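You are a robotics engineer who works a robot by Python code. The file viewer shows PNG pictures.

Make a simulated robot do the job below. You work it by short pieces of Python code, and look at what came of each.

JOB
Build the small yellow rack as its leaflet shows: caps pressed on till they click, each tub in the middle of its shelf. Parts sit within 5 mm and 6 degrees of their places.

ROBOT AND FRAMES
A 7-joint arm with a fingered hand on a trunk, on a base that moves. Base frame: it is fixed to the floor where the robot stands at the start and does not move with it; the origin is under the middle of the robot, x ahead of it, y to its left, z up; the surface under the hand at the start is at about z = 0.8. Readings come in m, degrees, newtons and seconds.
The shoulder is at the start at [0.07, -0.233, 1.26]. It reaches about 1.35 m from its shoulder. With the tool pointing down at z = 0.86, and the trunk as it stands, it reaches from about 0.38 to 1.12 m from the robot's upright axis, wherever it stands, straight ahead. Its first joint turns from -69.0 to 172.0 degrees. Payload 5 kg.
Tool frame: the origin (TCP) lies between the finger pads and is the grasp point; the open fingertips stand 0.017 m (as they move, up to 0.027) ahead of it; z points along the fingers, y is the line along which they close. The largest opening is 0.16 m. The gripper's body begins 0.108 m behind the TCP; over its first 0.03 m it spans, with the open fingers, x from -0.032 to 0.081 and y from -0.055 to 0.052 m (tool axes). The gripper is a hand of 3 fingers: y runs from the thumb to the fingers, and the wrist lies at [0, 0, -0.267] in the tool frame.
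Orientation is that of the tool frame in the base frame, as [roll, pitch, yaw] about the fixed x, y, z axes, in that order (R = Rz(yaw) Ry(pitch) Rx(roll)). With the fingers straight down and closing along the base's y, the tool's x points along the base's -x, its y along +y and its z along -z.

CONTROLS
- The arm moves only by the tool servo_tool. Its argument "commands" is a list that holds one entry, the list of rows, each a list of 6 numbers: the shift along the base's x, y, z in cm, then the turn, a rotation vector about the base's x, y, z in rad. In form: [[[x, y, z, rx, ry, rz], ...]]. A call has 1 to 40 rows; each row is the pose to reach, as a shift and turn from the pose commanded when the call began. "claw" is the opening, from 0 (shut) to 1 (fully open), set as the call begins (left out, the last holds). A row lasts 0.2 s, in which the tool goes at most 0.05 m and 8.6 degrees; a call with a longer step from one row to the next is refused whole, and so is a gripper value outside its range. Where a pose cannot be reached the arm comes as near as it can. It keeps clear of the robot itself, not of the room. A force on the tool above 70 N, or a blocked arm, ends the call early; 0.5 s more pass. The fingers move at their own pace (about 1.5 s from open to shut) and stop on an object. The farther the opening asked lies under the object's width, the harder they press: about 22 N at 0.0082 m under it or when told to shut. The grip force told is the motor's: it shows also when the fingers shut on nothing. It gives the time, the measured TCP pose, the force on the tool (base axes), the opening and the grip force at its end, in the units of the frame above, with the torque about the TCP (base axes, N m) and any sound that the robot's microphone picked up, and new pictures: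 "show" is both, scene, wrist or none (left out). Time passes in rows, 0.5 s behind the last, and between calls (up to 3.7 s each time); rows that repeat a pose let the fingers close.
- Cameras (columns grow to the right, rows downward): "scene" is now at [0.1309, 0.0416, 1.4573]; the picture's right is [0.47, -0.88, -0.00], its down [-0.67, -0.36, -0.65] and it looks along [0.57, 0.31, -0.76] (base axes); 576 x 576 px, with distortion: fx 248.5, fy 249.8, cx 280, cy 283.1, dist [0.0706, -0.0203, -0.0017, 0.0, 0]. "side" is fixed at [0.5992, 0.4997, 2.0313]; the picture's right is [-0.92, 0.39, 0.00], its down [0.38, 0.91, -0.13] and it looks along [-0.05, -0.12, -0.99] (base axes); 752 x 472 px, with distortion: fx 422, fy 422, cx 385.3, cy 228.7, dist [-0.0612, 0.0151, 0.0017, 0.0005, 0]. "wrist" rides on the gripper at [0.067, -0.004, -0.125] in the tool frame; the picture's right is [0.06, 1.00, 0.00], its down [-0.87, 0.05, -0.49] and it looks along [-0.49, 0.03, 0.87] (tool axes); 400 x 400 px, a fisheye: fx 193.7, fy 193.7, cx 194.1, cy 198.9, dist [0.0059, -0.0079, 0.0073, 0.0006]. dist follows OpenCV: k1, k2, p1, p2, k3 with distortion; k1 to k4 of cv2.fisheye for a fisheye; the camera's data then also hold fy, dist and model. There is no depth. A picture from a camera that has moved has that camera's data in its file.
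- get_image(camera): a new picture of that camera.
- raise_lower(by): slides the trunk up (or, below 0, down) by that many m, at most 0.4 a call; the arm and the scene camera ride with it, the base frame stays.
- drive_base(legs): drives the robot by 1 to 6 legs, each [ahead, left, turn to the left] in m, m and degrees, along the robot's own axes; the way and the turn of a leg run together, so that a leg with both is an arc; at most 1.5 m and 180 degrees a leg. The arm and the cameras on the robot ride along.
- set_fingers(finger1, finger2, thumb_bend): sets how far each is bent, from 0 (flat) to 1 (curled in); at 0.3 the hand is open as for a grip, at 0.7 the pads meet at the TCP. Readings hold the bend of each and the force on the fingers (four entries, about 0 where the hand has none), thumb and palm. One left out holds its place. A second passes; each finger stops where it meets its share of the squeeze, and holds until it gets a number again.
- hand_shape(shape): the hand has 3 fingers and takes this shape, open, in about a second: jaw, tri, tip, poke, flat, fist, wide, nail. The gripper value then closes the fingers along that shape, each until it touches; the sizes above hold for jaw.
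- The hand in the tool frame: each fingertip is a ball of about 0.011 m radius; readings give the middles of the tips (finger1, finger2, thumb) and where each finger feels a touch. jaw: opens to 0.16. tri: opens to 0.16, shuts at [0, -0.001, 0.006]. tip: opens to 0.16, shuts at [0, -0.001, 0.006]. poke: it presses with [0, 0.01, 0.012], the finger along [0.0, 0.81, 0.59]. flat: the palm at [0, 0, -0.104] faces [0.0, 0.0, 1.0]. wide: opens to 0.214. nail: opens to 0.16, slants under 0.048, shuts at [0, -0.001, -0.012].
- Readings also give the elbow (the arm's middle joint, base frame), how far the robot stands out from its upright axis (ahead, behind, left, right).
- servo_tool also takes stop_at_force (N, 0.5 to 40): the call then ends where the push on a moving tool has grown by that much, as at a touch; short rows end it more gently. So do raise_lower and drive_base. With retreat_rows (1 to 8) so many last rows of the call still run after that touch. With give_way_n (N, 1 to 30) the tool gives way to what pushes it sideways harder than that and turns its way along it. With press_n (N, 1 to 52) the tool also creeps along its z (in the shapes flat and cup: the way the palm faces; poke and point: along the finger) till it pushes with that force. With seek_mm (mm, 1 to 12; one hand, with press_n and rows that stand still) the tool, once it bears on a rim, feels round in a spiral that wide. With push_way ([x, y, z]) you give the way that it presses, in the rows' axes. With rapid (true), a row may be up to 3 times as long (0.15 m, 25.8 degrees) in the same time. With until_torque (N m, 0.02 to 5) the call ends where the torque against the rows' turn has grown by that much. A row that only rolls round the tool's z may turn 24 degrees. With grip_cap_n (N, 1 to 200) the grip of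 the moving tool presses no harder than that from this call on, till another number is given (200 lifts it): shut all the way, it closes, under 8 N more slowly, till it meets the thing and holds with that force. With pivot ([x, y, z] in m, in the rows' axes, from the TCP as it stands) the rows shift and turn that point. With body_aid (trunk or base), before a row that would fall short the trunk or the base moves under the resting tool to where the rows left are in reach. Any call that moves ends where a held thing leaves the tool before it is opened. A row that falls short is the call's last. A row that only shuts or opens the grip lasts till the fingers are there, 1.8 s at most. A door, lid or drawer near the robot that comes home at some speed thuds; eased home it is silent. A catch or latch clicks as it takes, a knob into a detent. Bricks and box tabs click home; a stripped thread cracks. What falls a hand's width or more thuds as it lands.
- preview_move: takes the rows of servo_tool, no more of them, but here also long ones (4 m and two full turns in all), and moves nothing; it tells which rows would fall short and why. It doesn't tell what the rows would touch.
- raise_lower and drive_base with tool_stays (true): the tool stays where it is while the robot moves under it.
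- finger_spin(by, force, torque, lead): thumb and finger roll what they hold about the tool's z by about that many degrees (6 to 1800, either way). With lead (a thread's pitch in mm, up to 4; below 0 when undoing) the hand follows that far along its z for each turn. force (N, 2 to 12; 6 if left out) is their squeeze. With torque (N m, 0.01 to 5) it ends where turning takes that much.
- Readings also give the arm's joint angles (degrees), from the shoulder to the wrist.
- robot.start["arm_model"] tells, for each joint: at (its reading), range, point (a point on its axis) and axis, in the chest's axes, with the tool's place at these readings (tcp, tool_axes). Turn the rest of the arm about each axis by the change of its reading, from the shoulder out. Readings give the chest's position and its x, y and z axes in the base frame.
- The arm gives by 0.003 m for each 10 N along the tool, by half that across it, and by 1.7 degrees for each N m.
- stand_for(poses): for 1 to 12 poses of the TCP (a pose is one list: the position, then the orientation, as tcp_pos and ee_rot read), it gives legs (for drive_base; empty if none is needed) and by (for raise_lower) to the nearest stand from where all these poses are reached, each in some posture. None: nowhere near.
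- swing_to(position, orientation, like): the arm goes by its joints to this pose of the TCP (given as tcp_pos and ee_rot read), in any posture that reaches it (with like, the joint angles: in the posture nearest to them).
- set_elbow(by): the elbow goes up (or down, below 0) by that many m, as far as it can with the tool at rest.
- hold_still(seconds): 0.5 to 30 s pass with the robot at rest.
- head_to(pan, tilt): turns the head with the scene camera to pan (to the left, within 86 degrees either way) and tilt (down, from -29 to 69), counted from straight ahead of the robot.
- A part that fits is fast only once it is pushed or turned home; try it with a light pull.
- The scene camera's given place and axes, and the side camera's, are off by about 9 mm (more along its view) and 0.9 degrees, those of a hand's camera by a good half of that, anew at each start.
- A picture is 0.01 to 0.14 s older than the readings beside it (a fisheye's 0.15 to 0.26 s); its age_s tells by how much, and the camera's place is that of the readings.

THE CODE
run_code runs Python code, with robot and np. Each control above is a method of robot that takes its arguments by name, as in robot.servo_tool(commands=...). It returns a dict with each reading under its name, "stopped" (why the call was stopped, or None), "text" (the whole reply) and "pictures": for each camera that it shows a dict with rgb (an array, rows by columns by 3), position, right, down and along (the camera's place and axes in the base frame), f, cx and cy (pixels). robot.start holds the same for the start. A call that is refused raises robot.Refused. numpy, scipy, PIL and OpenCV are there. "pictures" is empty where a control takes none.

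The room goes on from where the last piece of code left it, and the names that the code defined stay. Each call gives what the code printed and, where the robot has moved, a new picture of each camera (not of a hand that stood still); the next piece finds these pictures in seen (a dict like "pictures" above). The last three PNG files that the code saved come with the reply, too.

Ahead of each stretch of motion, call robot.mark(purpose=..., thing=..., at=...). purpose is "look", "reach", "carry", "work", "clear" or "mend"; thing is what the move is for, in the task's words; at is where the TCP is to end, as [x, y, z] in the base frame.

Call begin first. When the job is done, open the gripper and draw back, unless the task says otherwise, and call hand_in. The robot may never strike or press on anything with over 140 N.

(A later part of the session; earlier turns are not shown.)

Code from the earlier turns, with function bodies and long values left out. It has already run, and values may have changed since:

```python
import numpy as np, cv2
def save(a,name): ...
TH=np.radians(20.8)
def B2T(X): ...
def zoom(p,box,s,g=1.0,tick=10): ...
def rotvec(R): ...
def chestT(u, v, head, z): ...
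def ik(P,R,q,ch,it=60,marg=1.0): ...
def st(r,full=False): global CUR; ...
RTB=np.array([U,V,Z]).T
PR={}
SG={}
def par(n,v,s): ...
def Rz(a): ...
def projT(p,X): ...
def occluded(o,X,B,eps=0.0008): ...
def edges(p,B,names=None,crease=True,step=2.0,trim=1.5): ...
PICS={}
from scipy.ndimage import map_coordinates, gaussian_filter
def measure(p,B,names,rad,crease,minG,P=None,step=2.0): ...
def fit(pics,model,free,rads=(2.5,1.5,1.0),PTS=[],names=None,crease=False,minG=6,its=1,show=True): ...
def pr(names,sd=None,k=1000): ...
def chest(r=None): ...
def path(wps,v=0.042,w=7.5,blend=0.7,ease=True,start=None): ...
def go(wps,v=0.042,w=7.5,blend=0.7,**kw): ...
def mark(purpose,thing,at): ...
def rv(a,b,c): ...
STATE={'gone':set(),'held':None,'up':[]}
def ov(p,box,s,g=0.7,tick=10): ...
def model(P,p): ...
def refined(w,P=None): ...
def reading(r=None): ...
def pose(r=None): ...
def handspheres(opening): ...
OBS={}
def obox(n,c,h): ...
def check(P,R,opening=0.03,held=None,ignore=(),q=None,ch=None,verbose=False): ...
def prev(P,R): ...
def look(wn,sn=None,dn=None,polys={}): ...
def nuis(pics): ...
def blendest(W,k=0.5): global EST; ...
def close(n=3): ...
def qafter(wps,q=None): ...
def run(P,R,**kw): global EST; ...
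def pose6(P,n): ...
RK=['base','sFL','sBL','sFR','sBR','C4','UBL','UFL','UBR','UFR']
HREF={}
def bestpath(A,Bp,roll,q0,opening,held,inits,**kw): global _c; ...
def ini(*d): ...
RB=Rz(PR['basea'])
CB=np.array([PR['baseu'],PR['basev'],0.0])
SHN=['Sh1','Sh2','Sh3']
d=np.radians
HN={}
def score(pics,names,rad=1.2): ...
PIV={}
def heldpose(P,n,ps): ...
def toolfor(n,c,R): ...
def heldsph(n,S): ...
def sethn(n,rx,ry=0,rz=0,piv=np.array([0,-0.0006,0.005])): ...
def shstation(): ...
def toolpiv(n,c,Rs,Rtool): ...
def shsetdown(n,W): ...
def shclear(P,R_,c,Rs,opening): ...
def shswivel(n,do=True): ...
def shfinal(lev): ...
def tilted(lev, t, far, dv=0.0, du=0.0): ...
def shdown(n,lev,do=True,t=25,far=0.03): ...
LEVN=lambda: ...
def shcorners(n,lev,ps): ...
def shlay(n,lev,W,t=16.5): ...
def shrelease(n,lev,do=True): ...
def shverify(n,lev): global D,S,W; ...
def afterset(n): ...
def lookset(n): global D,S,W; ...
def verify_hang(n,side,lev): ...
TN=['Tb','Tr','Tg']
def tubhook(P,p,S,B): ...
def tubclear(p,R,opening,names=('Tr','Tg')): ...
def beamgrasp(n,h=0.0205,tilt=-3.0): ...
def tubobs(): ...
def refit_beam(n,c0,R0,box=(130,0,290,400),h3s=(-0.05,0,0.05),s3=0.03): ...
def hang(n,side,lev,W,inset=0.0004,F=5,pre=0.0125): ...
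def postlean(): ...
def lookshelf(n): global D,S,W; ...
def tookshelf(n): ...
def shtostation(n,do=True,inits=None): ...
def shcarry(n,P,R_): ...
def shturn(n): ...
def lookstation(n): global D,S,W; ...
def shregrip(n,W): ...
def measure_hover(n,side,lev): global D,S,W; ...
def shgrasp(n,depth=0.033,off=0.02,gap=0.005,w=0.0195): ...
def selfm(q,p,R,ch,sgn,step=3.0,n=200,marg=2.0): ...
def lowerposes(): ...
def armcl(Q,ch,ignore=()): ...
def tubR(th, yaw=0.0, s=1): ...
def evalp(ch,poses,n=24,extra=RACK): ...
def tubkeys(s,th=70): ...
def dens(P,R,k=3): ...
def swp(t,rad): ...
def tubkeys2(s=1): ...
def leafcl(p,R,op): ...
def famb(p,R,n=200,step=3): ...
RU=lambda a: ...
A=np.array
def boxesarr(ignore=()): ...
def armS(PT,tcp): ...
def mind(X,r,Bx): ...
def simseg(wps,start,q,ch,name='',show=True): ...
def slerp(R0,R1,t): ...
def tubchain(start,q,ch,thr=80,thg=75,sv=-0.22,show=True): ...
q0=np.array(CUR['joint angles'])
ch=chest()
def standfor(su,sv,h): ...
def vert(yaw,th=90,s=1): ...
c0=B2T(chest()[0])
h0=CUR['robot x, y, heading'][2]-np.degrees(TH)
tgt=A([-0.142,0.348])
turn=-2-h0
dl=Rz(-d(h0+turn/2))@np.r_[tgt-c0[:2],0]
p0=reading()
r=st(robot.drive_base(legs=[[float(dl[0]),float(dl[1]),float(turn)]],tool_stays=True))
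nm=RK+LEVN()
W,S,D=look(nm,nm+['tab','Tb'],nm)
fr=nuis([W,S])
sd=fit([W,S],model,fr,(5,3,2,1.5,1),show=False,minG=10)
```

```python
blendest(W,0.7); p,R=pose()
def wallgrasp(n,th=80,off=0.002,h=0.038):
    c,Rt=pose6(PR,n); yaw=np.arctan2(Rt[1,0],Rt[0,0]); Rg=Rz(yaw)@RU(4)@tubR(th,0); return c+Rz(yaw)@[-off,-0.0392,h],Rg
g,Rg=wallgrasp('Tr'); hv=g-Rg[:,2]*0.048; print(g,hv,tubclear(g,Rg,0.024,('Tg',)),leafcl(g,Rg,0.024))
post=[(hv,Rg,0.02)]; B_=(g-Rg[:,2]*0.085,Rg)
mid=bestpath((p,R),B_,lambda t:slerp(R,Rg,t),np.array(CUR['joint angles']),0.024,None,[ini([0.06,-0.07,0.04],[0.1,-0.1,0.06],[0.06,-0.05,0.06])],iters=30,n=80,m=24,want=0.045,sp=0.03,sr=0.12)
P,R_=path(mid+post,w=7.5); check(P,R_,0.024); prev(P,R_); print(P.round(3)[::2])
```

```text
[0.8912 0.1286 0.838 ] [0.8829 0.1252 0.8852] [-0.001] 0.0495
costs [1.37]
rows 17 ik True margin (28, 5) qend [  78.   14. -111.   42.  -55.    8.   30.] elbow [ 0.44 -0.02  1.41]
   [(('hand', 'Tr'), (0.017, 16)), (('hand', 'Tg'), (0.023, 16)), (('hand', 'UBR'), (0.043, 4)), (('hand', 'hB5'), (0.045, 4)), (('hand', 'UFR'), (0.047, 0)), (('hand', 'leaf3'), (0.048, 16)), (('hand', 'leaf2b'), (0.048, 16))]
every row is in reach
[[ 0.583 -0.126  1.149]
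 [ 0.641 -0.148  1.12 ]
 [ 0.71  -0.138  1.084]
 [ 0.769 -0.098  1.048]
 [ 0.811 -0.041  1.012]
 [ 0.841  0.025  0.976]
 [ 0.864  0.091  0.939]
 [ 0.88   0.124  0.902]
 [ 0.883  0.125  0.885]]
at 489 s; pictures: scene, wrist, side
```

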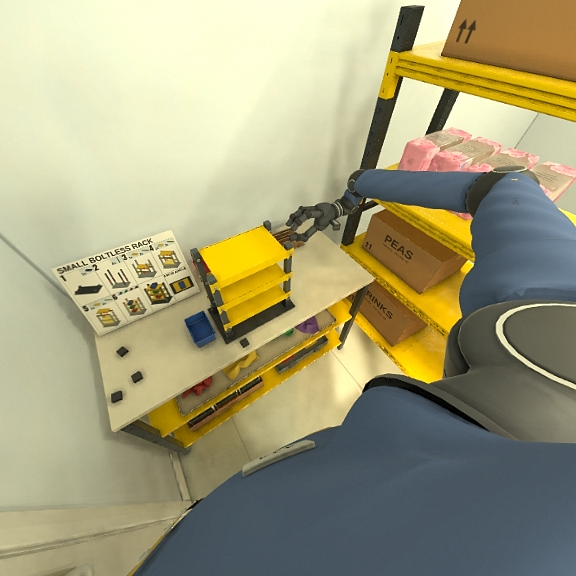

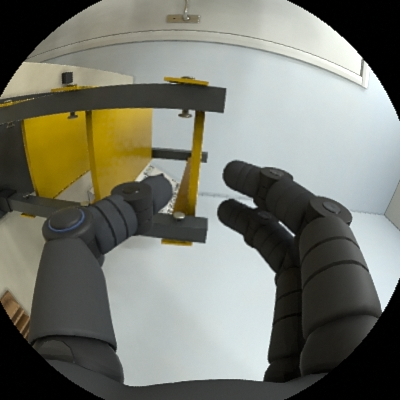

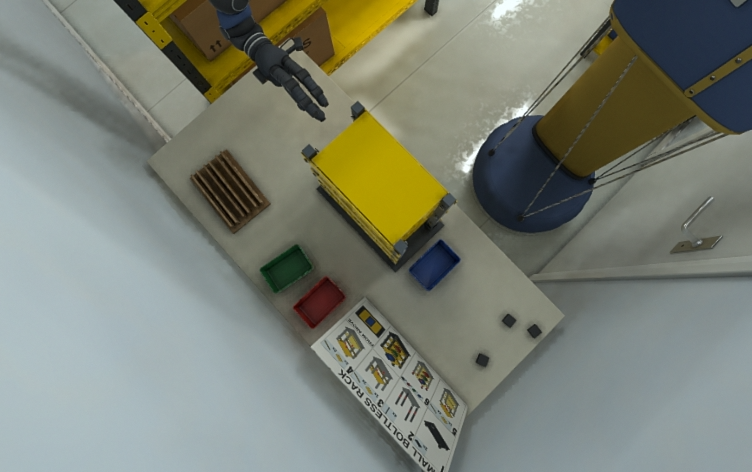

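```python
def wallgrasp(n,th=80,off=0.002,h=0.038,roll=4):
    c,Rt=pose6(PR,n); yaw=np.arctan2(Rt[1,0],Rt[0,0]); Rg=Rz(yaw)@RU(roll)@tubR(th,0); return c+Rz(yaw)@[-off,-0.0392,h],Rg
for h in (0.038,0.042):
    for roll in (4,0):
        for off in (0,-0.012):
            g,Rg=wallgrasp('Tr',80,off,h,roll); print(h,roll,off,[tubclear(g+[0,dv,0],Rg,op,('Tg',))[0] for op,dv in ((0.024,0),(0.018,0),(0.018,0.002),(0.002,0))])
```

```text
0.038 4 0 [-0.0008, 0.0005, 0.002, 0.0043]
0.038 4 -0.012 [0.0004, 0.002, 0.0035, 0.0056]
0.038 0 0 [0.0018, 0.0036, 0.005, 0.0074]
0.038 0 -0.012 [0.0034, 0.005, 0.0064, 0.0087]
0.042 4 0 [0.0016, 0.0034, 0.0048, 0.0074]
0.042 4 -0.012 [0.0031, 0.0048, 0.0061, 0.0086]
0.042 0 0 [0.0041, 0.0059, 0.0075, 0.0101]
0.042 0 -0.012 [0.0056, 0.0075, 0.0091, 0.0115]
at 489 s; pictures: none, as the robot has not moved
```

```python
g,Rg=wallgrasp('Tr',80,-0.01,0.041,1); hv=g-Rg[:,2]*0.044; B_=(g-Rg[:,2]*0.085,Rg)
mid=bestpath((p,R),B_,lambda t:slerp(R,Rg,t),np.array(CUR['joint angles']),0.024,None,[ini([0.06,-0.07,0.04],[0.1,-0.1,0.06],[0.06,-0.05,0.06])],iters=30,n=80,m=24,want=0.045,sp=0.03,sr=0.12)
P,R_=path(mid+[(hv,Rg,0.02)],w=7.5); check(P,R_,0.024)
if prev(P,R_): mark('reach','red tub',g); r=run(P,R_,claw=0.12)
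```

```text
costs [1.39]
rows 17 ik True margin (27, 5) qend [  78.   11. -114.   36.  -55.    9.   30.] elbow [0.45 0.02 1.41]
   [(('hand', 'Tr'), (0.015, 16)), (('hand', 'Tg'), (0.024, 16)), (('hand', 'leaf3'), (0.042, 15)), (('hand', 'leaf2b'), (0.042, 15)), (('hand', 'UBR'), (0.043, 4)), (('hand', 'hB5'), (0.045, 4)), (('hand', 'leaf2'), (0.045, 16))]
every row is in reach
t 493.7 tcpT [0.8946 0.126  0.8852] rot [178.8, 10.0, -158.4] F [-0.7 -0.4 -0.4] M [-0.02  0.02  0.01] w 0.0202 g 0.0 q [78.4, 12.6, -112.4, 39.5, -55.5, 7.0, 29.8] chz 1.539 stopped None
at 494 s; pictures: scene, wrist, side
```

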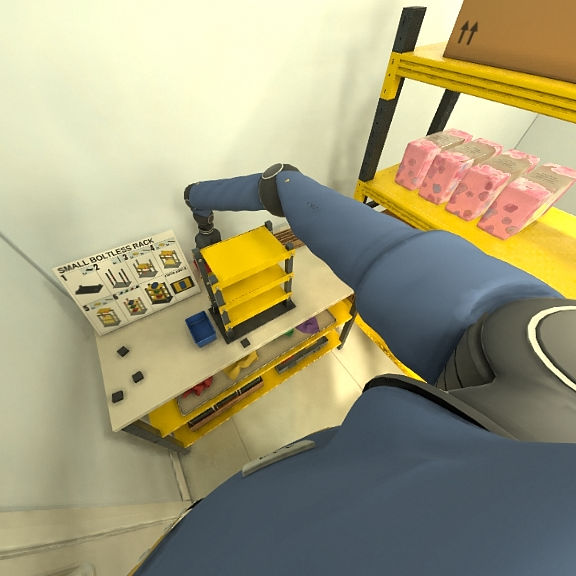

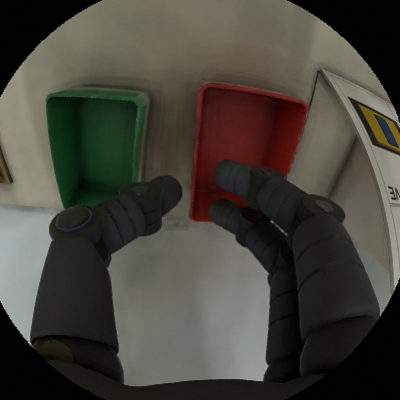

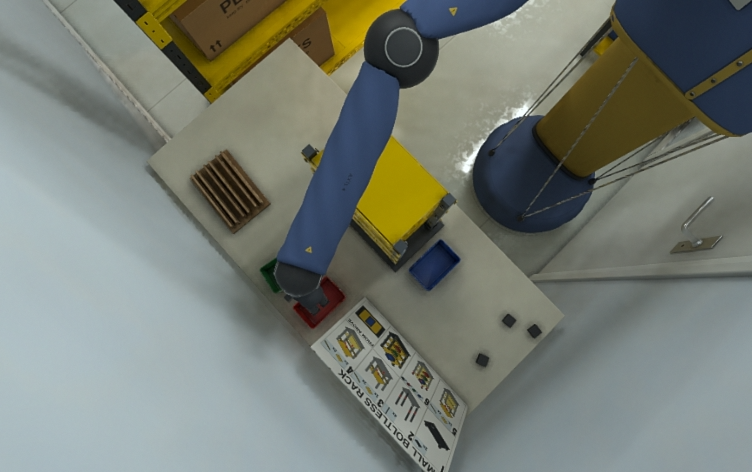

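```python
W,S,D=look(['Tr','Tg','tab'],RK+LEVN()+['tab'],RK+['Tr','Tg'])
save(zoom(W,(30,65,330,245),4,0.7),'a.png'); save(ov(W,(30,65,330,245),4,0.7),'b.png')
```

```text
at 494 s; pictures: a.png, b.png
```

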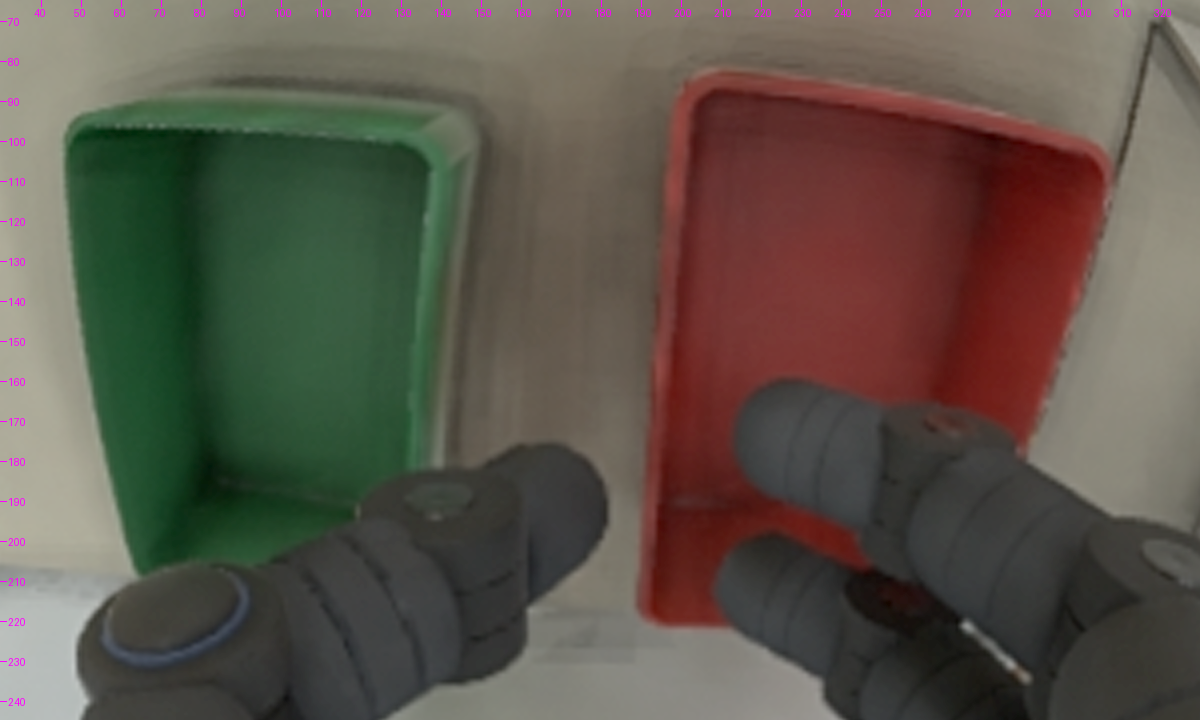

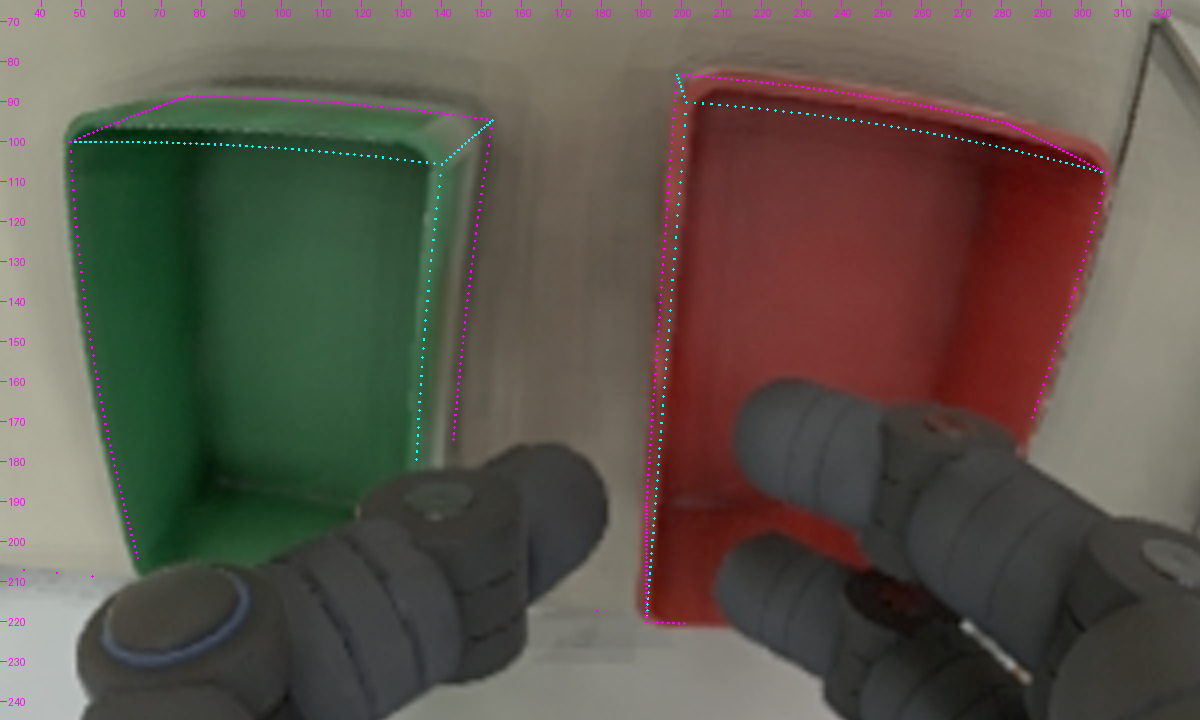

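```python
if '_edges0' not in globals(): _edges0=edges
TSH={'tp':0.003,'rc':0.008}
def tubring(a,b,rc,k=4):
    pts=[]
    for j,(sx,sy) in enumerate(((1,1),(-1,1),(-1,-1),(1,-1))):
        for t in np.linspace(0,np.pi/2,k): ang=j*np.pi/2+t; pts.append((sx*(a-rc)+rc*np.cos(ang),sy*(b-rc)+rc*np.sin(ang)))
    return np.array(pts)
def istub(p,n): return n in TN or (n=='H' and p.get('S',{}).get('held') in TN)
def edges(p,B,names=None,crease=True,step=2.0,trim=1.5):
    tn=[n for n in B if istub(p,n) and (names is None or n in names)]
    res=_edges0(p,B,[n for n in B if n not in tn and (names is None or n in names)],crease,step,trim); o=B2T(p['position']); Hh,Ww=p['rgb'].shape[:2]
    for n in tn:
        c,R,h=B[n]; ol=(o-c)@R; tp=TSH['tp']; rc=TSH['rc']
        T=np.c_[tubring(h[0],h[1],rc),np.full(16,h[2])]; Bo=np.c_[tubring(h[0]-tp,h[1]-tp,rc),np.full(16,-h[2]+0.0008)]; nx=np.roll(np.arange(16),-1)
        N=np.cross(Bo[nx]-Bo,T-Bo); fs=((ol-T)*N).sum(1)>0; ft=ol[2]>h[2]; fb=ol[2]<-h[2]; segs=[]
        for i in range(16):
            if fs[i]!=ft: segs.append((T[i],T[nx[i]],False))
            if fs[i]!=fb: segs.append((Bo[i],Bo[nx[i]],False))
            if fs[i]!=fs[nx[i]]: segs.append((Bo[nx[i]],T[nx[i]],False))
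        Bo_={k:v for k,v in B.items() if k!=n}
        for a,b,cr in segs:
            uv=projT(p,c+np.array([a,b])@R.T); Lp=np.linalg.norm(uv[1]-uv[0]); m=int(min(max(1,Lp/step),60)); t=(np.arange(m)+0.5)/m; l=a+(b-a)*t[:,None]; X=c+l@R.T; uv=projT(p,X)
            dd=X@RTB.T-p['position']; ca=dd@p['along']/np.linalg.norm(dd,axis=1)
            ok=~occluded(o,X,Bo_)&(uv[:,0]>4)&(uv[:,0]<Ww-5)&(uv[:,1]>4)&(uv[:,1]<Hh-5)&(ca>(0.43 if p['model']=='fisheye' else 0.5))
            if 'mask' in p: ii=np.clip(np.round(np.nan_to_num(uv)).astype(int),0,[Ww-1,Hh-1]); ok&=p['mask'][ii[:,1],ii[:,0]]==0
            if ok.any(): res.append((n,l[ok]/h,(b-a)/np.linalg.norm(b-a),cr))
    return res
print({k:SG[k] for k in ('tL','tW','tH','Trx0','Trx2','Trx3','Trx5')})
OLD=[PICS[k] for k in ('W56','W57','W80','D87','S88') if k in PICS]; print([(p['id'],p['names'][-6:]) for p in OLD])
par('tL',0.126,0.003); par('tW',0.083,0.003); par('tH',0.0495,0.002)
for n in TN:
    for i,s in enumerate((0.003,0.003,1e-5,1e-5,1e-5,0.03)): SG[f'{n}x{i}']=(PR[f'{n}x{i}'],s)
for p_ in OLD: p_['names']=list(dict.fromkeys(p_['names']+TN))
fr=['tL','tW','tH']+[f'{n}x{i}' for n in TN for i in (0,1,5)]+nuis([W]+OLD)
for tp in (0.002,0.003,0.004,0.005):
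    TSH['tp']=tp; sd=fit([W]+OLD,model,fr,(3,2,1.2),show=False,minG=8); print(tp,round(score([W]+OLD,TN,1.2))); pr(fr[:18],sd)
```

```text
{'tL': (0.122, 0.005), 'tW': (0.08, 0.005), 'tH': (0.048, 0.005), 'Trx0': (0.894, 0.005), 'Trx2': (0.8, 0.0001), 'Trx3': (0.0, 0.0005), 'Trx5': (0.0, 0.05)}
[('W56', ['B5p', 'B5m', 'B6', 'B6l', 'B6p', 'B6m']), ('W57', ['Hl', 'Hp', 'Hm', 'Tb', 'Tr', 'Tg']), ('W80', ['B6p', 'B6m', 'Tb', 'Tr', 'Tg', 'tab']), ('D87', ['B4m', 'B5', 'B5l', 'B5p', 'B5m', 'Sh3']), ('S88', ['B5', 'B5l', 'B5p', 'B5m', 'tab', 'Tb'])]
0.002 521
tL=126.2±0.4  tW=83.5±0.2  tH=48.5±0.4  Tbx0=587.6±0.4  Tbx1=311.1±0.3  Tbx5=4.7±8.4  Trx0=892.7±0.3  Trx1=168.0±0.3  Trx5=4.4±4.0  Tgx0=898.6±0.3  Tgx1=35.7±0.2  Tgx5=-26.0±2.3  W89_0=1.0±0.4  W89_1=-1.2±0.4  W89_2=0.2±0.3  W89_3=0.7±1.4  W89_4=1.4±1.4  W89_5=-1.2±1.4
0.003 557
tL=128.0±0.4  tW=83.9±0.2  tH=48.2±0.3  Tbx0=587.9±0.3  Tbx1=311.2±0.3  Tbx5=3.7±8.3  Trx0=892.5±0.3  Trx1=167.9±0.3  Trx5=9.5±3.5  Tgx0=898.0±0.3  Tgx1=35.9±0.2  Tgx5=-26.8±2.2  W89_0=1.0±0.4  W89_1=-1.9±0.4  W89_2=0.1±0.3  W89_3=1.1±1.4  W89_4=1.2±1.3  W89_5=-1.3±1.3
0.004 555
tL=128.9±0.3  tW=84.0±0.2  tH=48.4±0.4  Tbx0=588.0±0.3  Tbx1=311.2±0.3  Tbx5=2.7±8.3  Trx0=892.1±0.3  Trx1=167.7±0.3  Trx5=10.8±3.4  Tgx0=897.6±0.2  Tgx1=36.0±0.2  Tgx5=-27.4±2.2  W89_0=0.8±0.4  W89_1=-1.9±0.4  W89_2=0.2±0.3  W89_3=1.2±1.4  W89_4=1.1±1.3  W89_5=-0.9±1.3
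0.005 544
tL=129.3±0.3  tW=83.9±0.2  tH=48.4±0.4  Tbx0=588.0±0.4  Tbx1=311.1±0.3  Tbx5=3.5±8.2  Trx0=892.1±0.3  Trx1=167.7±0.3  Trx5=8.5±3.2  Tgx0=897.4±0.2  Tgx1=36.0±0.2  Tgx5=-27.5±2.2  W89_0=0.8±0.4  W89_1=-1.4±0.4  W89_2=0.3±0.3  W89_3=0.4±1.4  W89_4=1.1±1.3  W89_5=-1.0±1.3
at 494 s; pictures: none, as the robot has not moved
```

```python
TSH['tp']=0.0035; sd=fit([W]+OLD,model,fr,(2,1.2,1),show=False,minG=8); pr(fr[:18],sd); print(refined(W)[0].round(4),pose()[0].round(4))
save(ov(W,(30,65,330,245),4,0.7),'a.png'); save(ov(PICS['W57'],(0,0,400,400),2.5,0.7),'b.png')
```

```text
tL=128.8±0.3  tW=84.0±0.2  tH=48.2±0.3  Tbx0=588.0±0.3  Tbx1=311.2±0.3  Tbx5=3.7±7.4  Trx0=892.2±0.3  Trx1=167.8±0.3  Trx5=12.1±3.0  Tgx0=897.9±0.2  Tgx1=36.0±0.2  Tgx5=-27.3±2.0  W89_0=1.0±0.4  W89_1=-2.0±0.4  W89_2=0.0±0.3  W89_3=1.2±1.4  W89_4=1.2±1.3  W89_5=-1.3±1.3
[0.8942 0.1278 0.8828] [0.8955 0.1279 0.8843]
at 494 s; pictures: a.png, b.png
```

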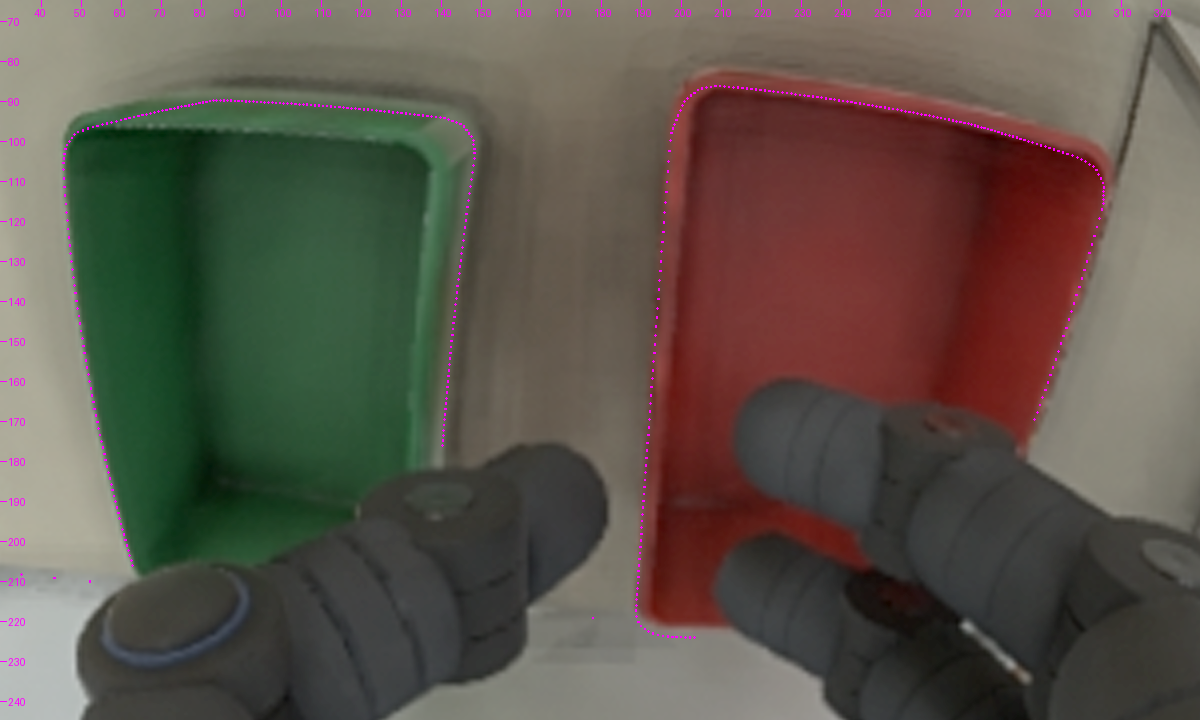

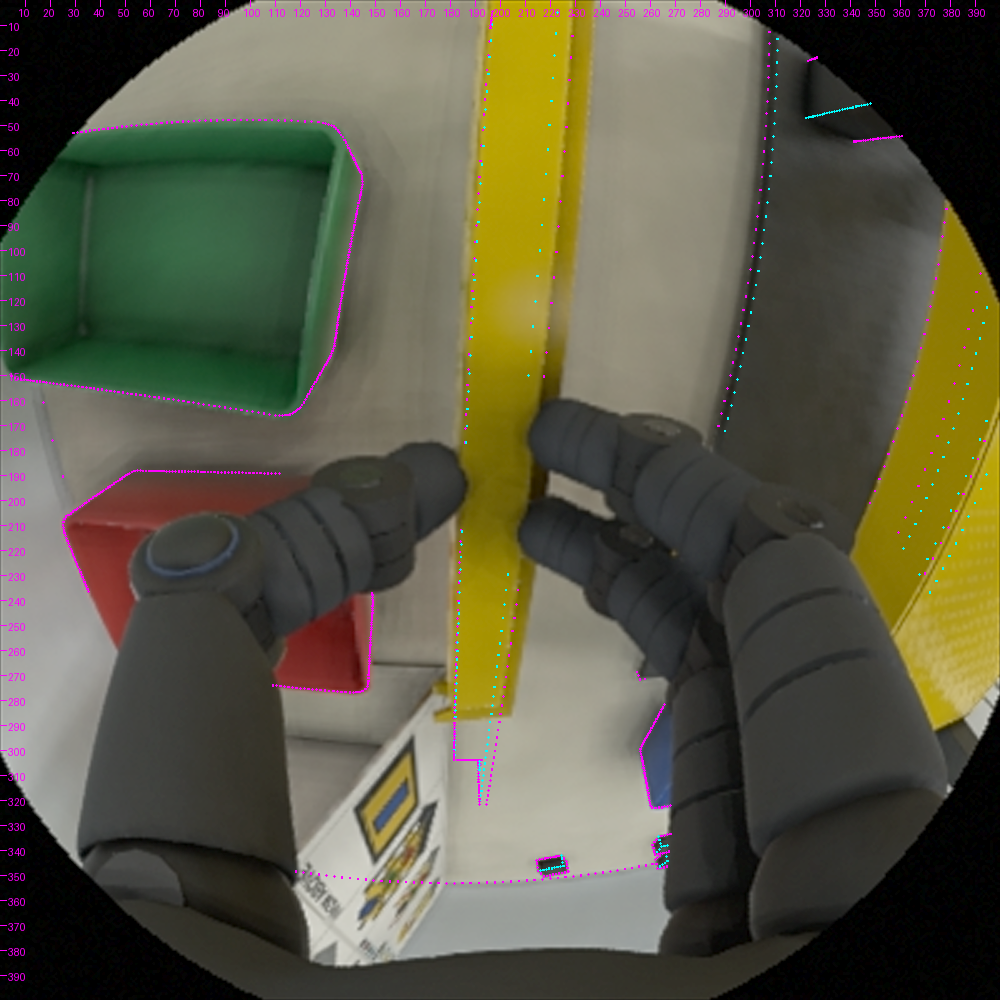

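```python
if '_measure0' not in globals(): _measure0=measure
def measure(p,B,names,rad,crease,minG,P=None,step=2.0):
    tn=[n for n in B if istub(p,n) and (names is None or n in names)]
    obs=_measure0(p,B,[n for n in B if n not in tn and (names is None or n in names)],rad,crease,minG,P,step)
    if tn:
        if '_gc' not in p:
            a=p.get('f32',p['rgb'].astype(np.float32)); a=np.stack([gaussian_filter(a[...,i],0.45) for i in range(3)]); ch_=a/(a.sum(0)+15)*330
            p['_gc']=ch_+0.22*a.mean(0)
        p2=dict(p); p2['_g']=p['_gc']; obs+=_measure0(p2,B,tn,rad,crease,minG*0.6,P,step)
    return obs
for tp in (0.0025,0.0035,0.0045):
    TSH['tp']=tp; sd=fit([W]+OLD,model,fr,(4.5,3,2,1.2),show=False,minG=8); print(tp,round(score([W]+OLD,TN,1.2))); pr(fr[:18],sd)
TSH['tp']=0.0035; sd=fit([W]+OLD,model,fr,(2,1.2,1),show=False,minG=8); print(refined(W)[0].round(4),pose()[0].round(4))
save(ov(W,(30,65,330,245),4,0.7),'a.png'); save(ov(PICS['W57'],(0,30,200,300),3.5,0.7),'b.png')
```

```text
0.0025 442
tL=123.4±0.4  tW=83.1±0.2  tH=48.9±0.4  Tbx0=587.6±0.5  Tbx1=311.2±0.4  Tbx5=-0.3±11.5  Trx0=892.1±0.3  Trx1=167.1±0.3  Trx5=18.5±3.5  Tgx0=898.4±0.3  Tgx1=36.0±0.3  Tgx5=-29.9±3.3  W89_0=0.7±0.4  W89_1=-1.1±0.4  W89_2=0.5±0.4  W89_3=0.3±1.4  W89_4=0.1±1.3  W89_5=-1.0±1.4
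0.0035 447
tL=123.8±0.4  tW=83.2±0.2  tH=49.0±0.4  Tbx0=587.6±0.5  Tbx1=311.1±0.4  Tbx5=1.1±11.5  Trx0=892.0±0.3  Trx1=167.0±0.3  Trx5=13.8±3.4  Tgx0=898.3±0.3  Tgx1=36.0±0.3  Tgx5=-30.4±3.2  W89_0=0.6±0.4  W89_1=-0.7±0.4  W89_2=0.8±0.3  W89_3=0.2±1.4  W89_4=-0.0±1.3  W89_5=-1.1±1.3
0.0045 448
tL=124.2±0.4  tW=83.2±0.2  tH=49.1±0.4  Tbx0=587.4±0.4  Tbx1=311.1±0.4  Tbx5=2.6±11.4  Trx0=891.7±0.3  Trx1=166.8±0.3  Trx5=11.8±3.3  Tgx0=898.0±0.3  Tgx1=36.0±0.3  Tgx5=-29.7±3.2  W89_0=0.4±0.4  W89_1=-0.4±0.4  W89_2=1.0±0.3  W89_3=0.0±1.4  W89_4=-0.3±1.3  W89_5=-0.8±1.3
[0.896  0.1274 0.883 ] [0.8955 0.1279 0.8843]
at 494 s; pictures: a.png, b.png
```

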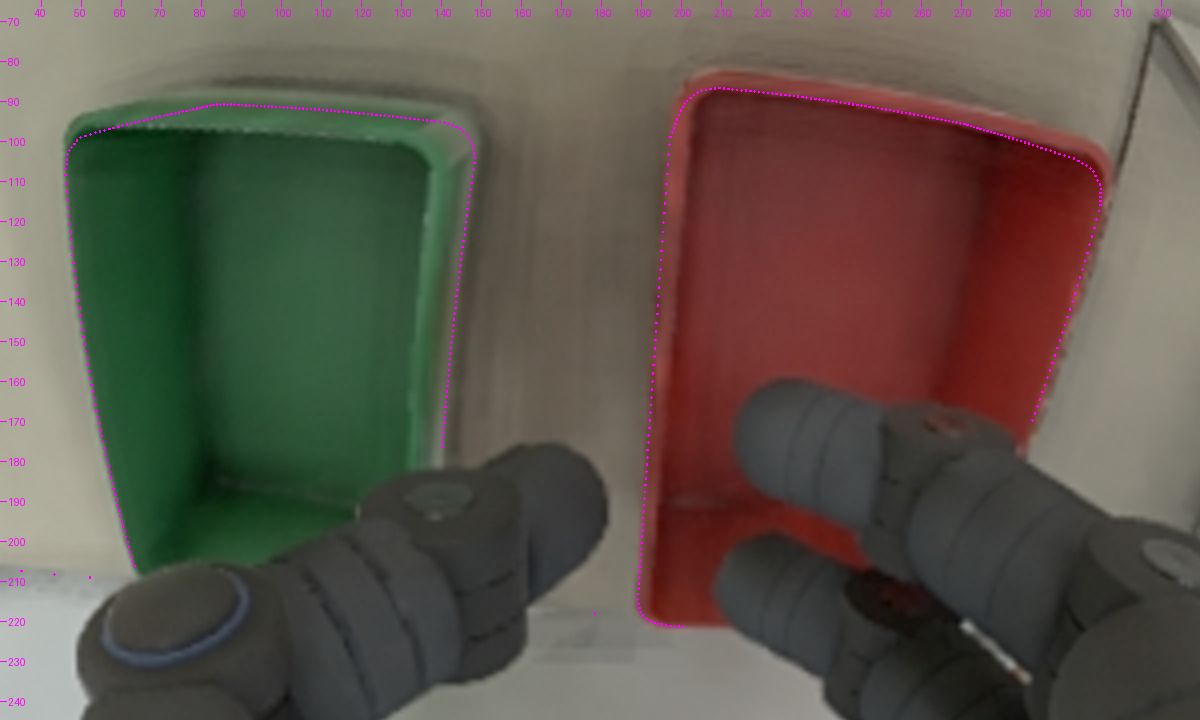

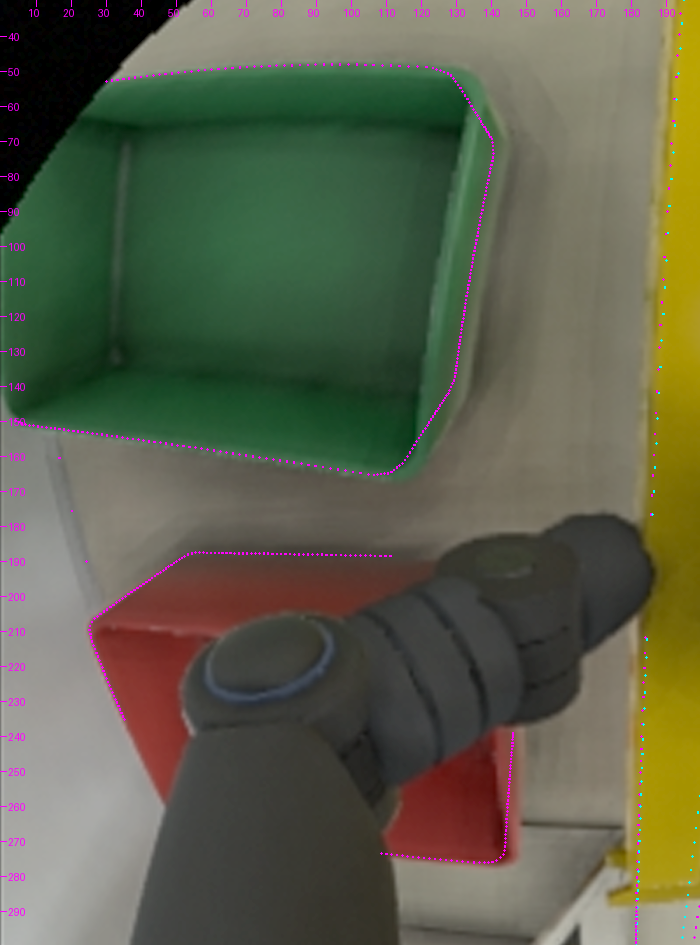

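```python
measure=_measure0
par('tL',0.1285,0.002); par('tW',0.084,0.002); par('tH',0.0485,0.0015); PR['Trx0']=0.8915; PR['Tgx0']=0.8975; PR['Trx1']=0.1678
for i in range(3): SG[f'W89_{i}']=(0,0.002)
sc=[]
for a in np.arange(-0.004,0.0061,0.001):
    for b in np.arange(-0.004,0.0041,0.001):
        PR['W89_1']=a; PR['W89_2']=b; sc.append((round(score([W],TN,1.2)),round(a,4),round(b,4)))
sc.sort(reverse=True); print(sc[:6]); PR['W89_1'],PR['W89_2']=sc[0][1:]
sd=fit([W]+OLD,model,fr,(1.5,1.2,1,1),show=False,minG=8); pr(fr[:18],sd); print(refined(W)[0].round(4),pose()[0].round(4))
save(ov(W,(30,65,330,245),4,0.7),'a.png'); save(ov(PICS['W57'],(0,30,200,300),3.5,0.7),'b.png')
```

```text
[(106, np.float64(0.0), np.float64(0.002)), (96, np.float64(0.001), np.float64(0.002)), (88, np.float64(-0.004), np.float64(0.0)), (84, np.float64(-0.003), np.float64(0.0)), (81, np.float64(0.0), np.float64(0.001)), (77, np.float64(0.001), np.float64(0.001))]
tL=129.1±0.3  tW=84.0±0.2  tH=48.2±0.3  Tbx0=587.9±0.3  Tbx1=311.1±0.3  Tbx5=3.7±7.4  Trx0=891.7±0.2  Trx1=167.8±0.3  Trx5=12.3±2.9  Tgx0=897.9±0.2  Tgx1=36.1±0.2  Tgx5=-28.0±2.0  W89_0=0.8±0.4  W89_1=0.4±0.4  W89_2=1.9±0.3  W89_3=0.4±1.4  W89_4=0.5±1.3  W89_5=-1.4±1.2
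[0.8974 0.1278 0.883 ] [0.8955 0.1279 0.8843]
at 494 s; pictures: a.png, b.png
```

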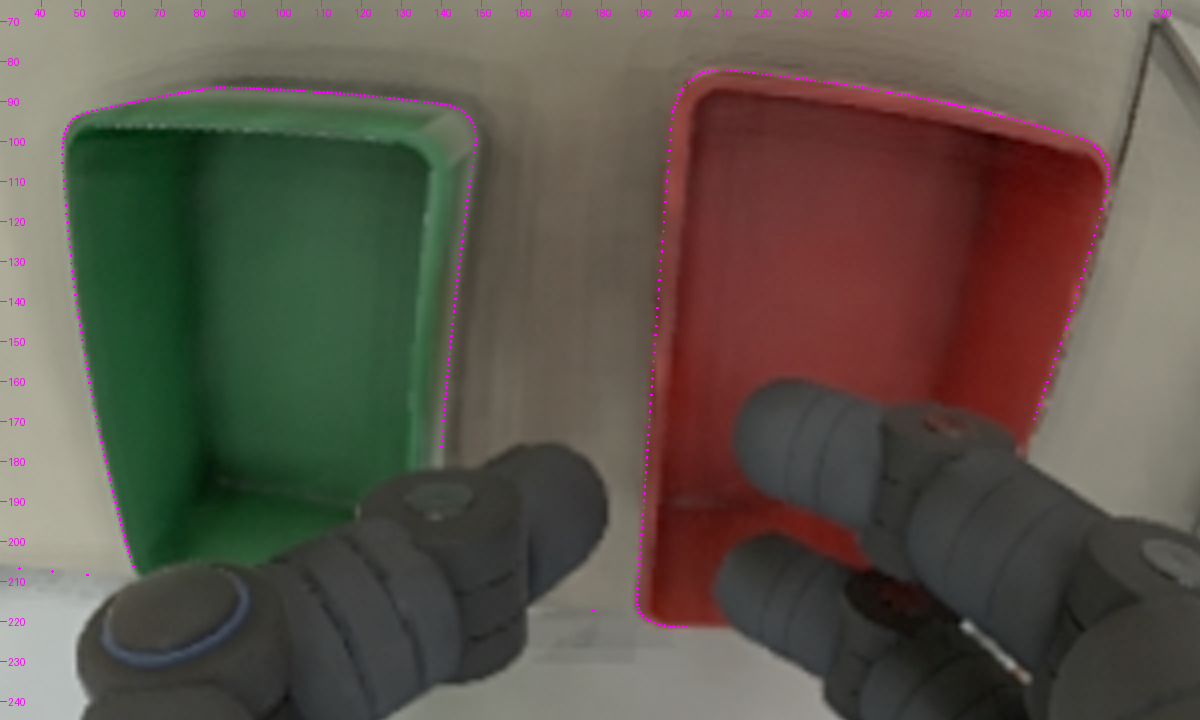

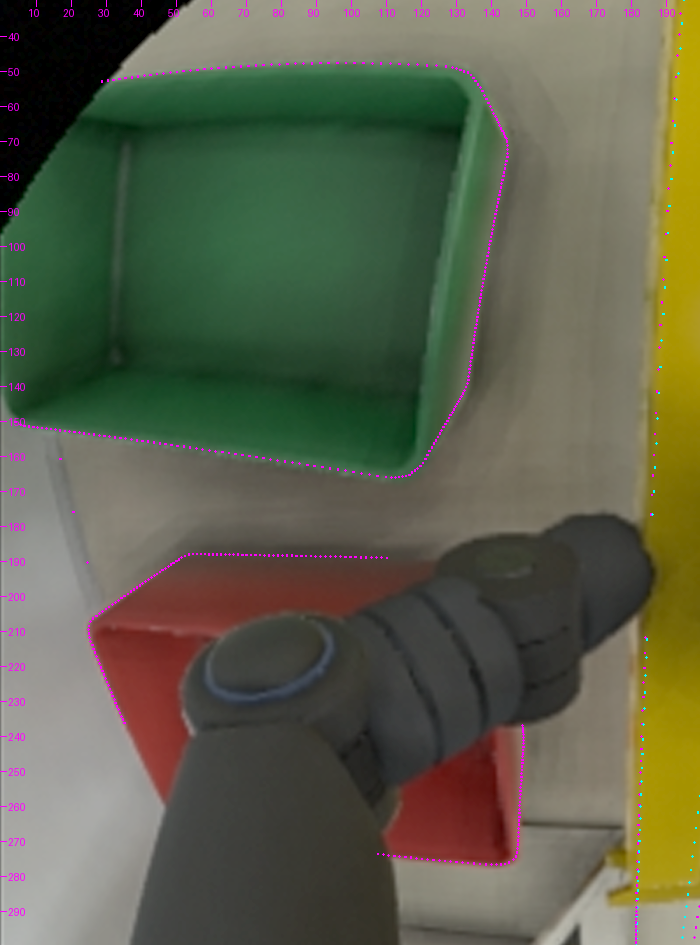

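```python
for k in ('tL','tW','tH'): SG[k]=(PR[k],0.0004)
def tubobs():
    for n in TN:
        OBS.pop(n,None)
        if n not in STATE['gone'] or n in STATE['set']:
            c,R=pose6(PR,n+'s' if n in STATE['set'] else n); obox(n,c+[0,0,0.0245],np.abs(R)@[0.0645,0.042,0.0245])
def tubcl(p,R,opening,c,Rt,HSo=None):
    HS=handspheres(opening); t=np.linspace(0,1,4)[1:-1]; HS=np.vstack([HS]+[HS[24:35]*(1-a)+HS[25:36]*a for a in t]); X=p+HS[:,:3]@R.T
    l=(X-c)@Rt; tp=TSH['tp']*np.clip(1-l[:,2]/0.0482,0,1); e=np.abs(l[:,:2])-np.c_[0.0645-0.008-tp,0.042-0.008-tp]; exy=np.linalg.norm(np.maximum(e,0),axis=1)+np.minimum(e.max(1),0)-0.008
    wall=np.maximum(np.abs(exy+0.00175)-0.00175,0)       # distance to the wall sheet, seen from above
    return round(float((np.hypot(wall,np.maximum(l[:,2]-0.0482,0))-HS[:,3]).min()),4)
tubobs(); blendest(W,0.9); g,Rg=wallgrasp('Tr',80,-0.01,0.041,1); g=g+[0,0.001,0]
print(g,tubcl(g,Rg,0.02,*pose6(PR,'Tr')),tubcl(g,Rg,0.02,*pose6(PR,'Tg')))
mark('reach','red tub',g); r=go([(g-Rg[:,2]*0.015,Rg,0.014),(g,Rg,0.008)]); print(r['finger forces'])
r=close(1); print(r['fingertips'],r['wrist_force'])
```

```text
[0.9022 0.1297 0.841 ] 0.008 0.0065
t 495.2 tcpT [0.8995 0.1292 0.8428] rot [179.4, 9.9, -158.3] F [0.2 0.3 0.2] M [-0.05 -0.    0.01] w 0.0202 g 0.1 q [75.1, 8.5, -113.7, 30.7, -53.8, 9.4, 27.0] chz 1.539 stopped None
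   reading-est [-0.0027 -0.0005  0.0018] 0.52
[0.1, 0.1, 0.0, 0.0, 0.0, 0.1]
t 496.9 tcpT [0.8997 0.129  0.8433] rot [179.4, 10.0, -158.3] F [0.3 0.4 0.4] M [ 0.05 -0.02  0.02] w 0.0012 g 21.6 q [75.1, 8.6, -113.7, 30.9, -53.7, 9.3, 27.1] chz 1.539 stopped None
   mean force [-0.17, -0.05, -0.01]
  touch [[0.0144, 0.0009, 0.0052], [-0.0145, 0.0015, 0.0057], [-0.0005, -0.0022, 0.0038]] [9.1, 10.4, 0.0, 0.0, 19.3, 0.0]
[[0.015, 0.0093, 0.0052], [-0.0149, 0.0094, 0.0061], [-0.0004, -0.0117, 0.0041]] [0.1, 0.5, 0.4]
at 497 s; pictures: scene, wrist, side
```

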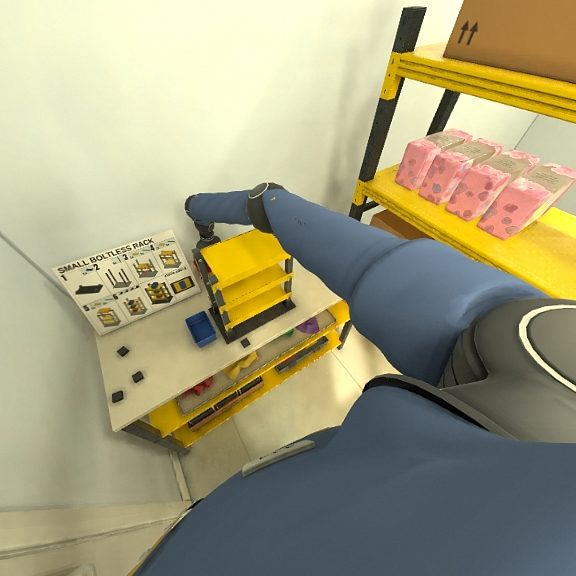

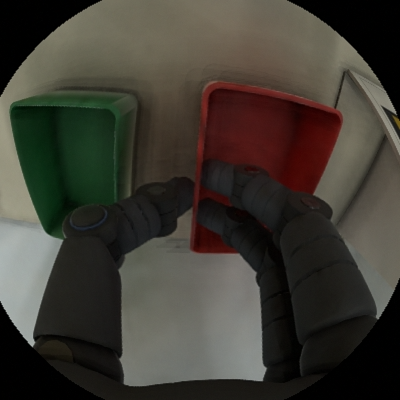

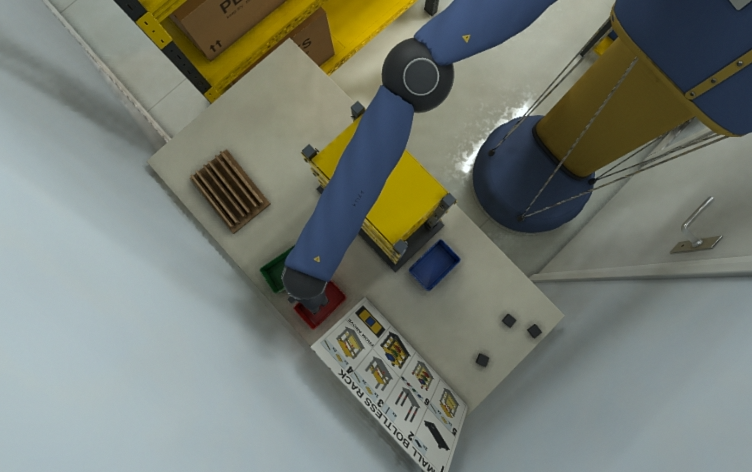

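```python
TUBS=np.array([[x*(0.0645-0.008-(0.003 if z<0.02 else 0)),y*(0.042-0.008-(0.003 if z<0.02 else 0)),z,0.008] for z in (0.008,0.040) for x in (-1,-0.5,0,0.5,1) for y in (-1,0,1) if abs(x)==1 or abs(y)==1 or z<0.02])
def tooktub(n,src=None):
    p,R=pose(); c,Rs=pose6(PR,src or n); STATE['gone'].add(n); STATE['held']=n
    if n in STATE['set']: STATE['set'].remove(n)
    HN[n]=(R.T@(c-p),R.T@Rs); sethn(n,0); tubobs()
tooktub('Tr'); p,R=pose(); n='Tr'
STN=A([0.548,-0.22,0.8])
sethn(n,d(-9)); H1=heldsph(n,TUBS); sethn(n,0); H2=heldsph(n,TUBS); sethn(n,d(-5)); print(np.degrees(rotvec(heldpose(PR,n,pose())[1])))
HS_=np.vstack([H1,H2])
```

```text
[4.9241 0.0152 1.5741]
at 497 s; pictures: none, as the robot has not moved
```

```python
sethn(n,d(9)); H1=heldsph(n,TUBS); sethn(n,0); H2=heldsph(n,TUBS); HS_=np.vstack([H1,H2]); sethn(n,d(4))
tp,Rt=toolfor(n,STN+[0,0,0.03],np.eye(3)); print(tp,Rt.round(3))
pre=[(p+[-0.001,0,0.012],R,0.008),(p+[-0.008,-0.002,0.065],R,0.022)]
mid=bestpath(pre[1][:2],(tp+[0.01,0,0.02],Rt),lambda t:slerp(R,Rt,t),qafter(pre),0.004,HS_,[ini([0.03,-0.06,0.06],[0.1,-0.08,0.06],[0.06,-0.05,0.04])],iters=30,n=80,m=24,want=0.035,sp=0.03,sr=0.05)
P,R_=path(pre+mid+[(tp,Rt,0.016)],v=0.038); check(P[4:],R_[4:],0.004,HS_); prev(P,R_); print(P.round(3)[::2])
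```

```text
[ 0.558  -0.2586  0.835 ] [[-0.985 -0.012  0.173]
 [ 0.003  0.996  0.087]
 [-0.174  0.086 -0.981]]
costs [1.2]
rows 19 ik True margin (27, 5) qend [  75.   63. -114.   84.  -41.   -2.   18.] elbow [ 0.17 -0.38  1.45]
   [(('hand', 'table'), (0.016, 18)), (('held', 'table'), (0.024, 18)), (('held', 'leaf2'), (0.034, 0)), (('held', 'leaf2b'), (0.034, 0)), (('held', 'leaf3'), (0.035, 0)), (('held', 'UBR'), (0.035, 10)), (('held', 'hB2'), (0.035, 10))]
every row is in reach
[[ 0.902  0.13   0.842]
 [ 0.9    0.129  0.861]
 [ 0.893  0.123  0.899]
 [ 0.872  0.066  0.905]
 [ 0.848 -0.002  0.903]
 [ 0.825 -0.071  0.901]
 [ 0.797 -0.138  0.896]
 [ 0.75  -0.191  0.887]
 [ 0.686 -0.222  0.876]
 [ 0.618 -0.243  0.864]
 [ 0.566 -0.258  0.847]
 [ 0.558 -0.259  0.835]]
at 497 s; pictures: scene, wrist, side
```

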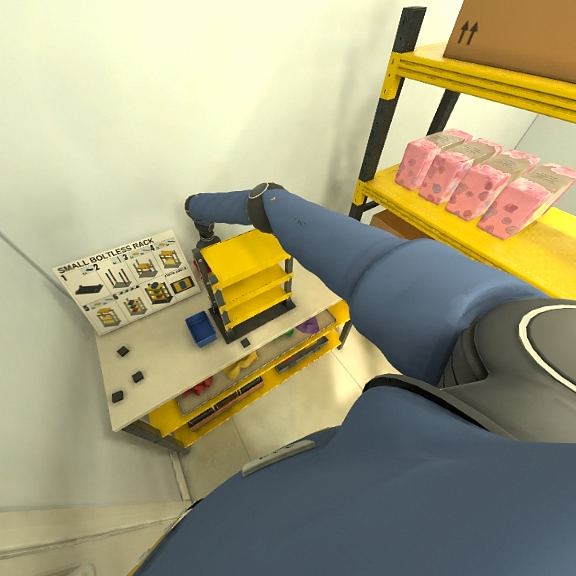

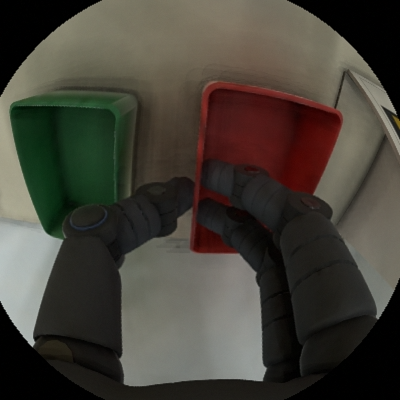

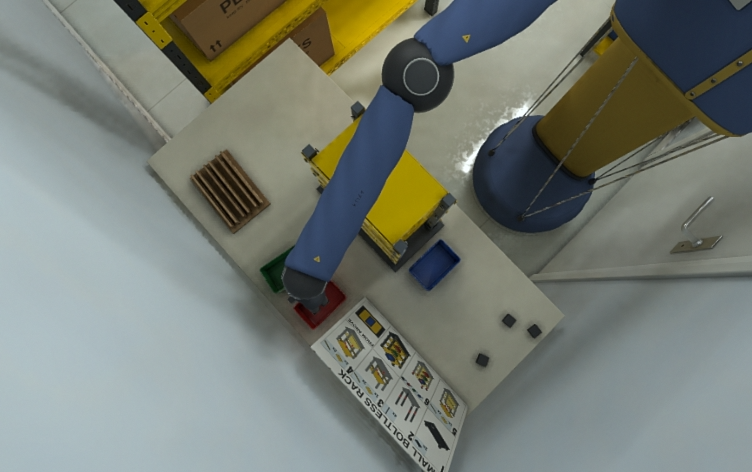

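```python
def sethn(n,rx,ry=0,rz=0,piv=np.array([0,-0.0006,0.005])):
    t0,R0=HN[n]; Q=rv(rx,ry,rz); HREF[n]=Q@R0; a=Q@(t0-piv); N=HREF[n][:,2]; PIV[n]=(piv,a-N*(a@N) if n in SHN else a)
    for i in range(3): par(f'{n}h{i}',0,(0.0015,0.0015,0.0015)[i]); par(f'{n}h{i+3}',0,0.03)
sethn(n,0); print(heldpose(PR,n,pose())[0])
sethn(n,d(9)); H1=heldsph(n,TUBS); sethn(n,0); H2=heldsph(n,TUBS); HS_=np.vstack([H1,H2]); sethn(n,d(4))
tp,Rt=toolfor(n,STN+[0,0,0.025],np.eye(3)); print(tp,Rt.round(3))
pre=[(p+[-0.001,0,0.012],R,0.008),(p+[-0.008,0,0.075],R,0.022)]
mid=bestpath(pre[1][:2],(tp+[0.012,0,0.02],Rt),lambda t:slerp(R,Rt,t),qafter(pre),0.004,HS_,[ini([0.03,-0.06,0.06],[0.1,-0.08,0.06],[0.06,-0.05,0.04])],iters=30,n=80,m=24,want=0.035,sp=0.03,sr=0.05)
P,R_=path(pre+mid+[(tp,Rt,0.016)],v=0.038); check(P[5:],R_[5:],0.004,HS_); check(P[:6],R_[:6],0.004,HS_); prev(P,R_); print(P.round(3)[::2])
```

```text
[0.8917 0.1678 0.8   ]
[ 0.558  -0.2586  0.866 ] [[-0.985 -0.012  0.173]
 [ 0.003  0.996  0.087]
 [-0.174  0.086 -0.981]]
costs [1.21]
rows 18 ik True margin (26, 5) qend [  78.   64. -114.   86.  -44.   -2.   19.] elbow [ 0.16 -0.39  1.47]
   [(('held', 'table'), (0.019, 17)), (('held', 'UBR'), (0.035, 8)), (('held', 'stand'), (0.035, 9)), (('held', 'hB2'), (0.036, 9)), (('held', 'Tg'), (0.037, 1)), (('hand', 'UBR'), (0.038, 6)), (('hand', 'hB3'), (0.045, 6))]
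rows 6 ik True margin (25, 4) qend [  80.   16. -111.   44.  -58.    6.   30.] elbow [ 0.45 -0.03  1.43]
   [(('held', 'table'), (-0.009, 0)), (('hand', 'Tg'), (0.005, 0)), (('hand', 'table'), (0.023, 0)), (('held', 'leaf1'), (0.032, 0)), (('held', 'leaf2'), (0.032, 0)), (('held', 'leaf3'), (0.033, 3)), (('held', 'leaf2b'), (0.033, 3))]
every row is in reach
[[ 0.902  0.13   0.843]
 [ 0.9    0.13   0.863]
 [ 0.895  0.128  0.904]
 [ 0.878  0.079  0.928]
 [ 0.856  0.008  0.938]
 [ 0.833 -0.062  0.94 ]
 [ 0.802 -0.13   0.932]
 [ 0.754 -0.184  0.92 ]
 [ 0.689 -0.219  0.912]
 [ 0.62  -0.243  0.9  ]
 [ 0.567 -0.258  0.879]
 [ 0.558 -0.259  0.866]]
at 497 s; pictures: scene, wrist, side
```

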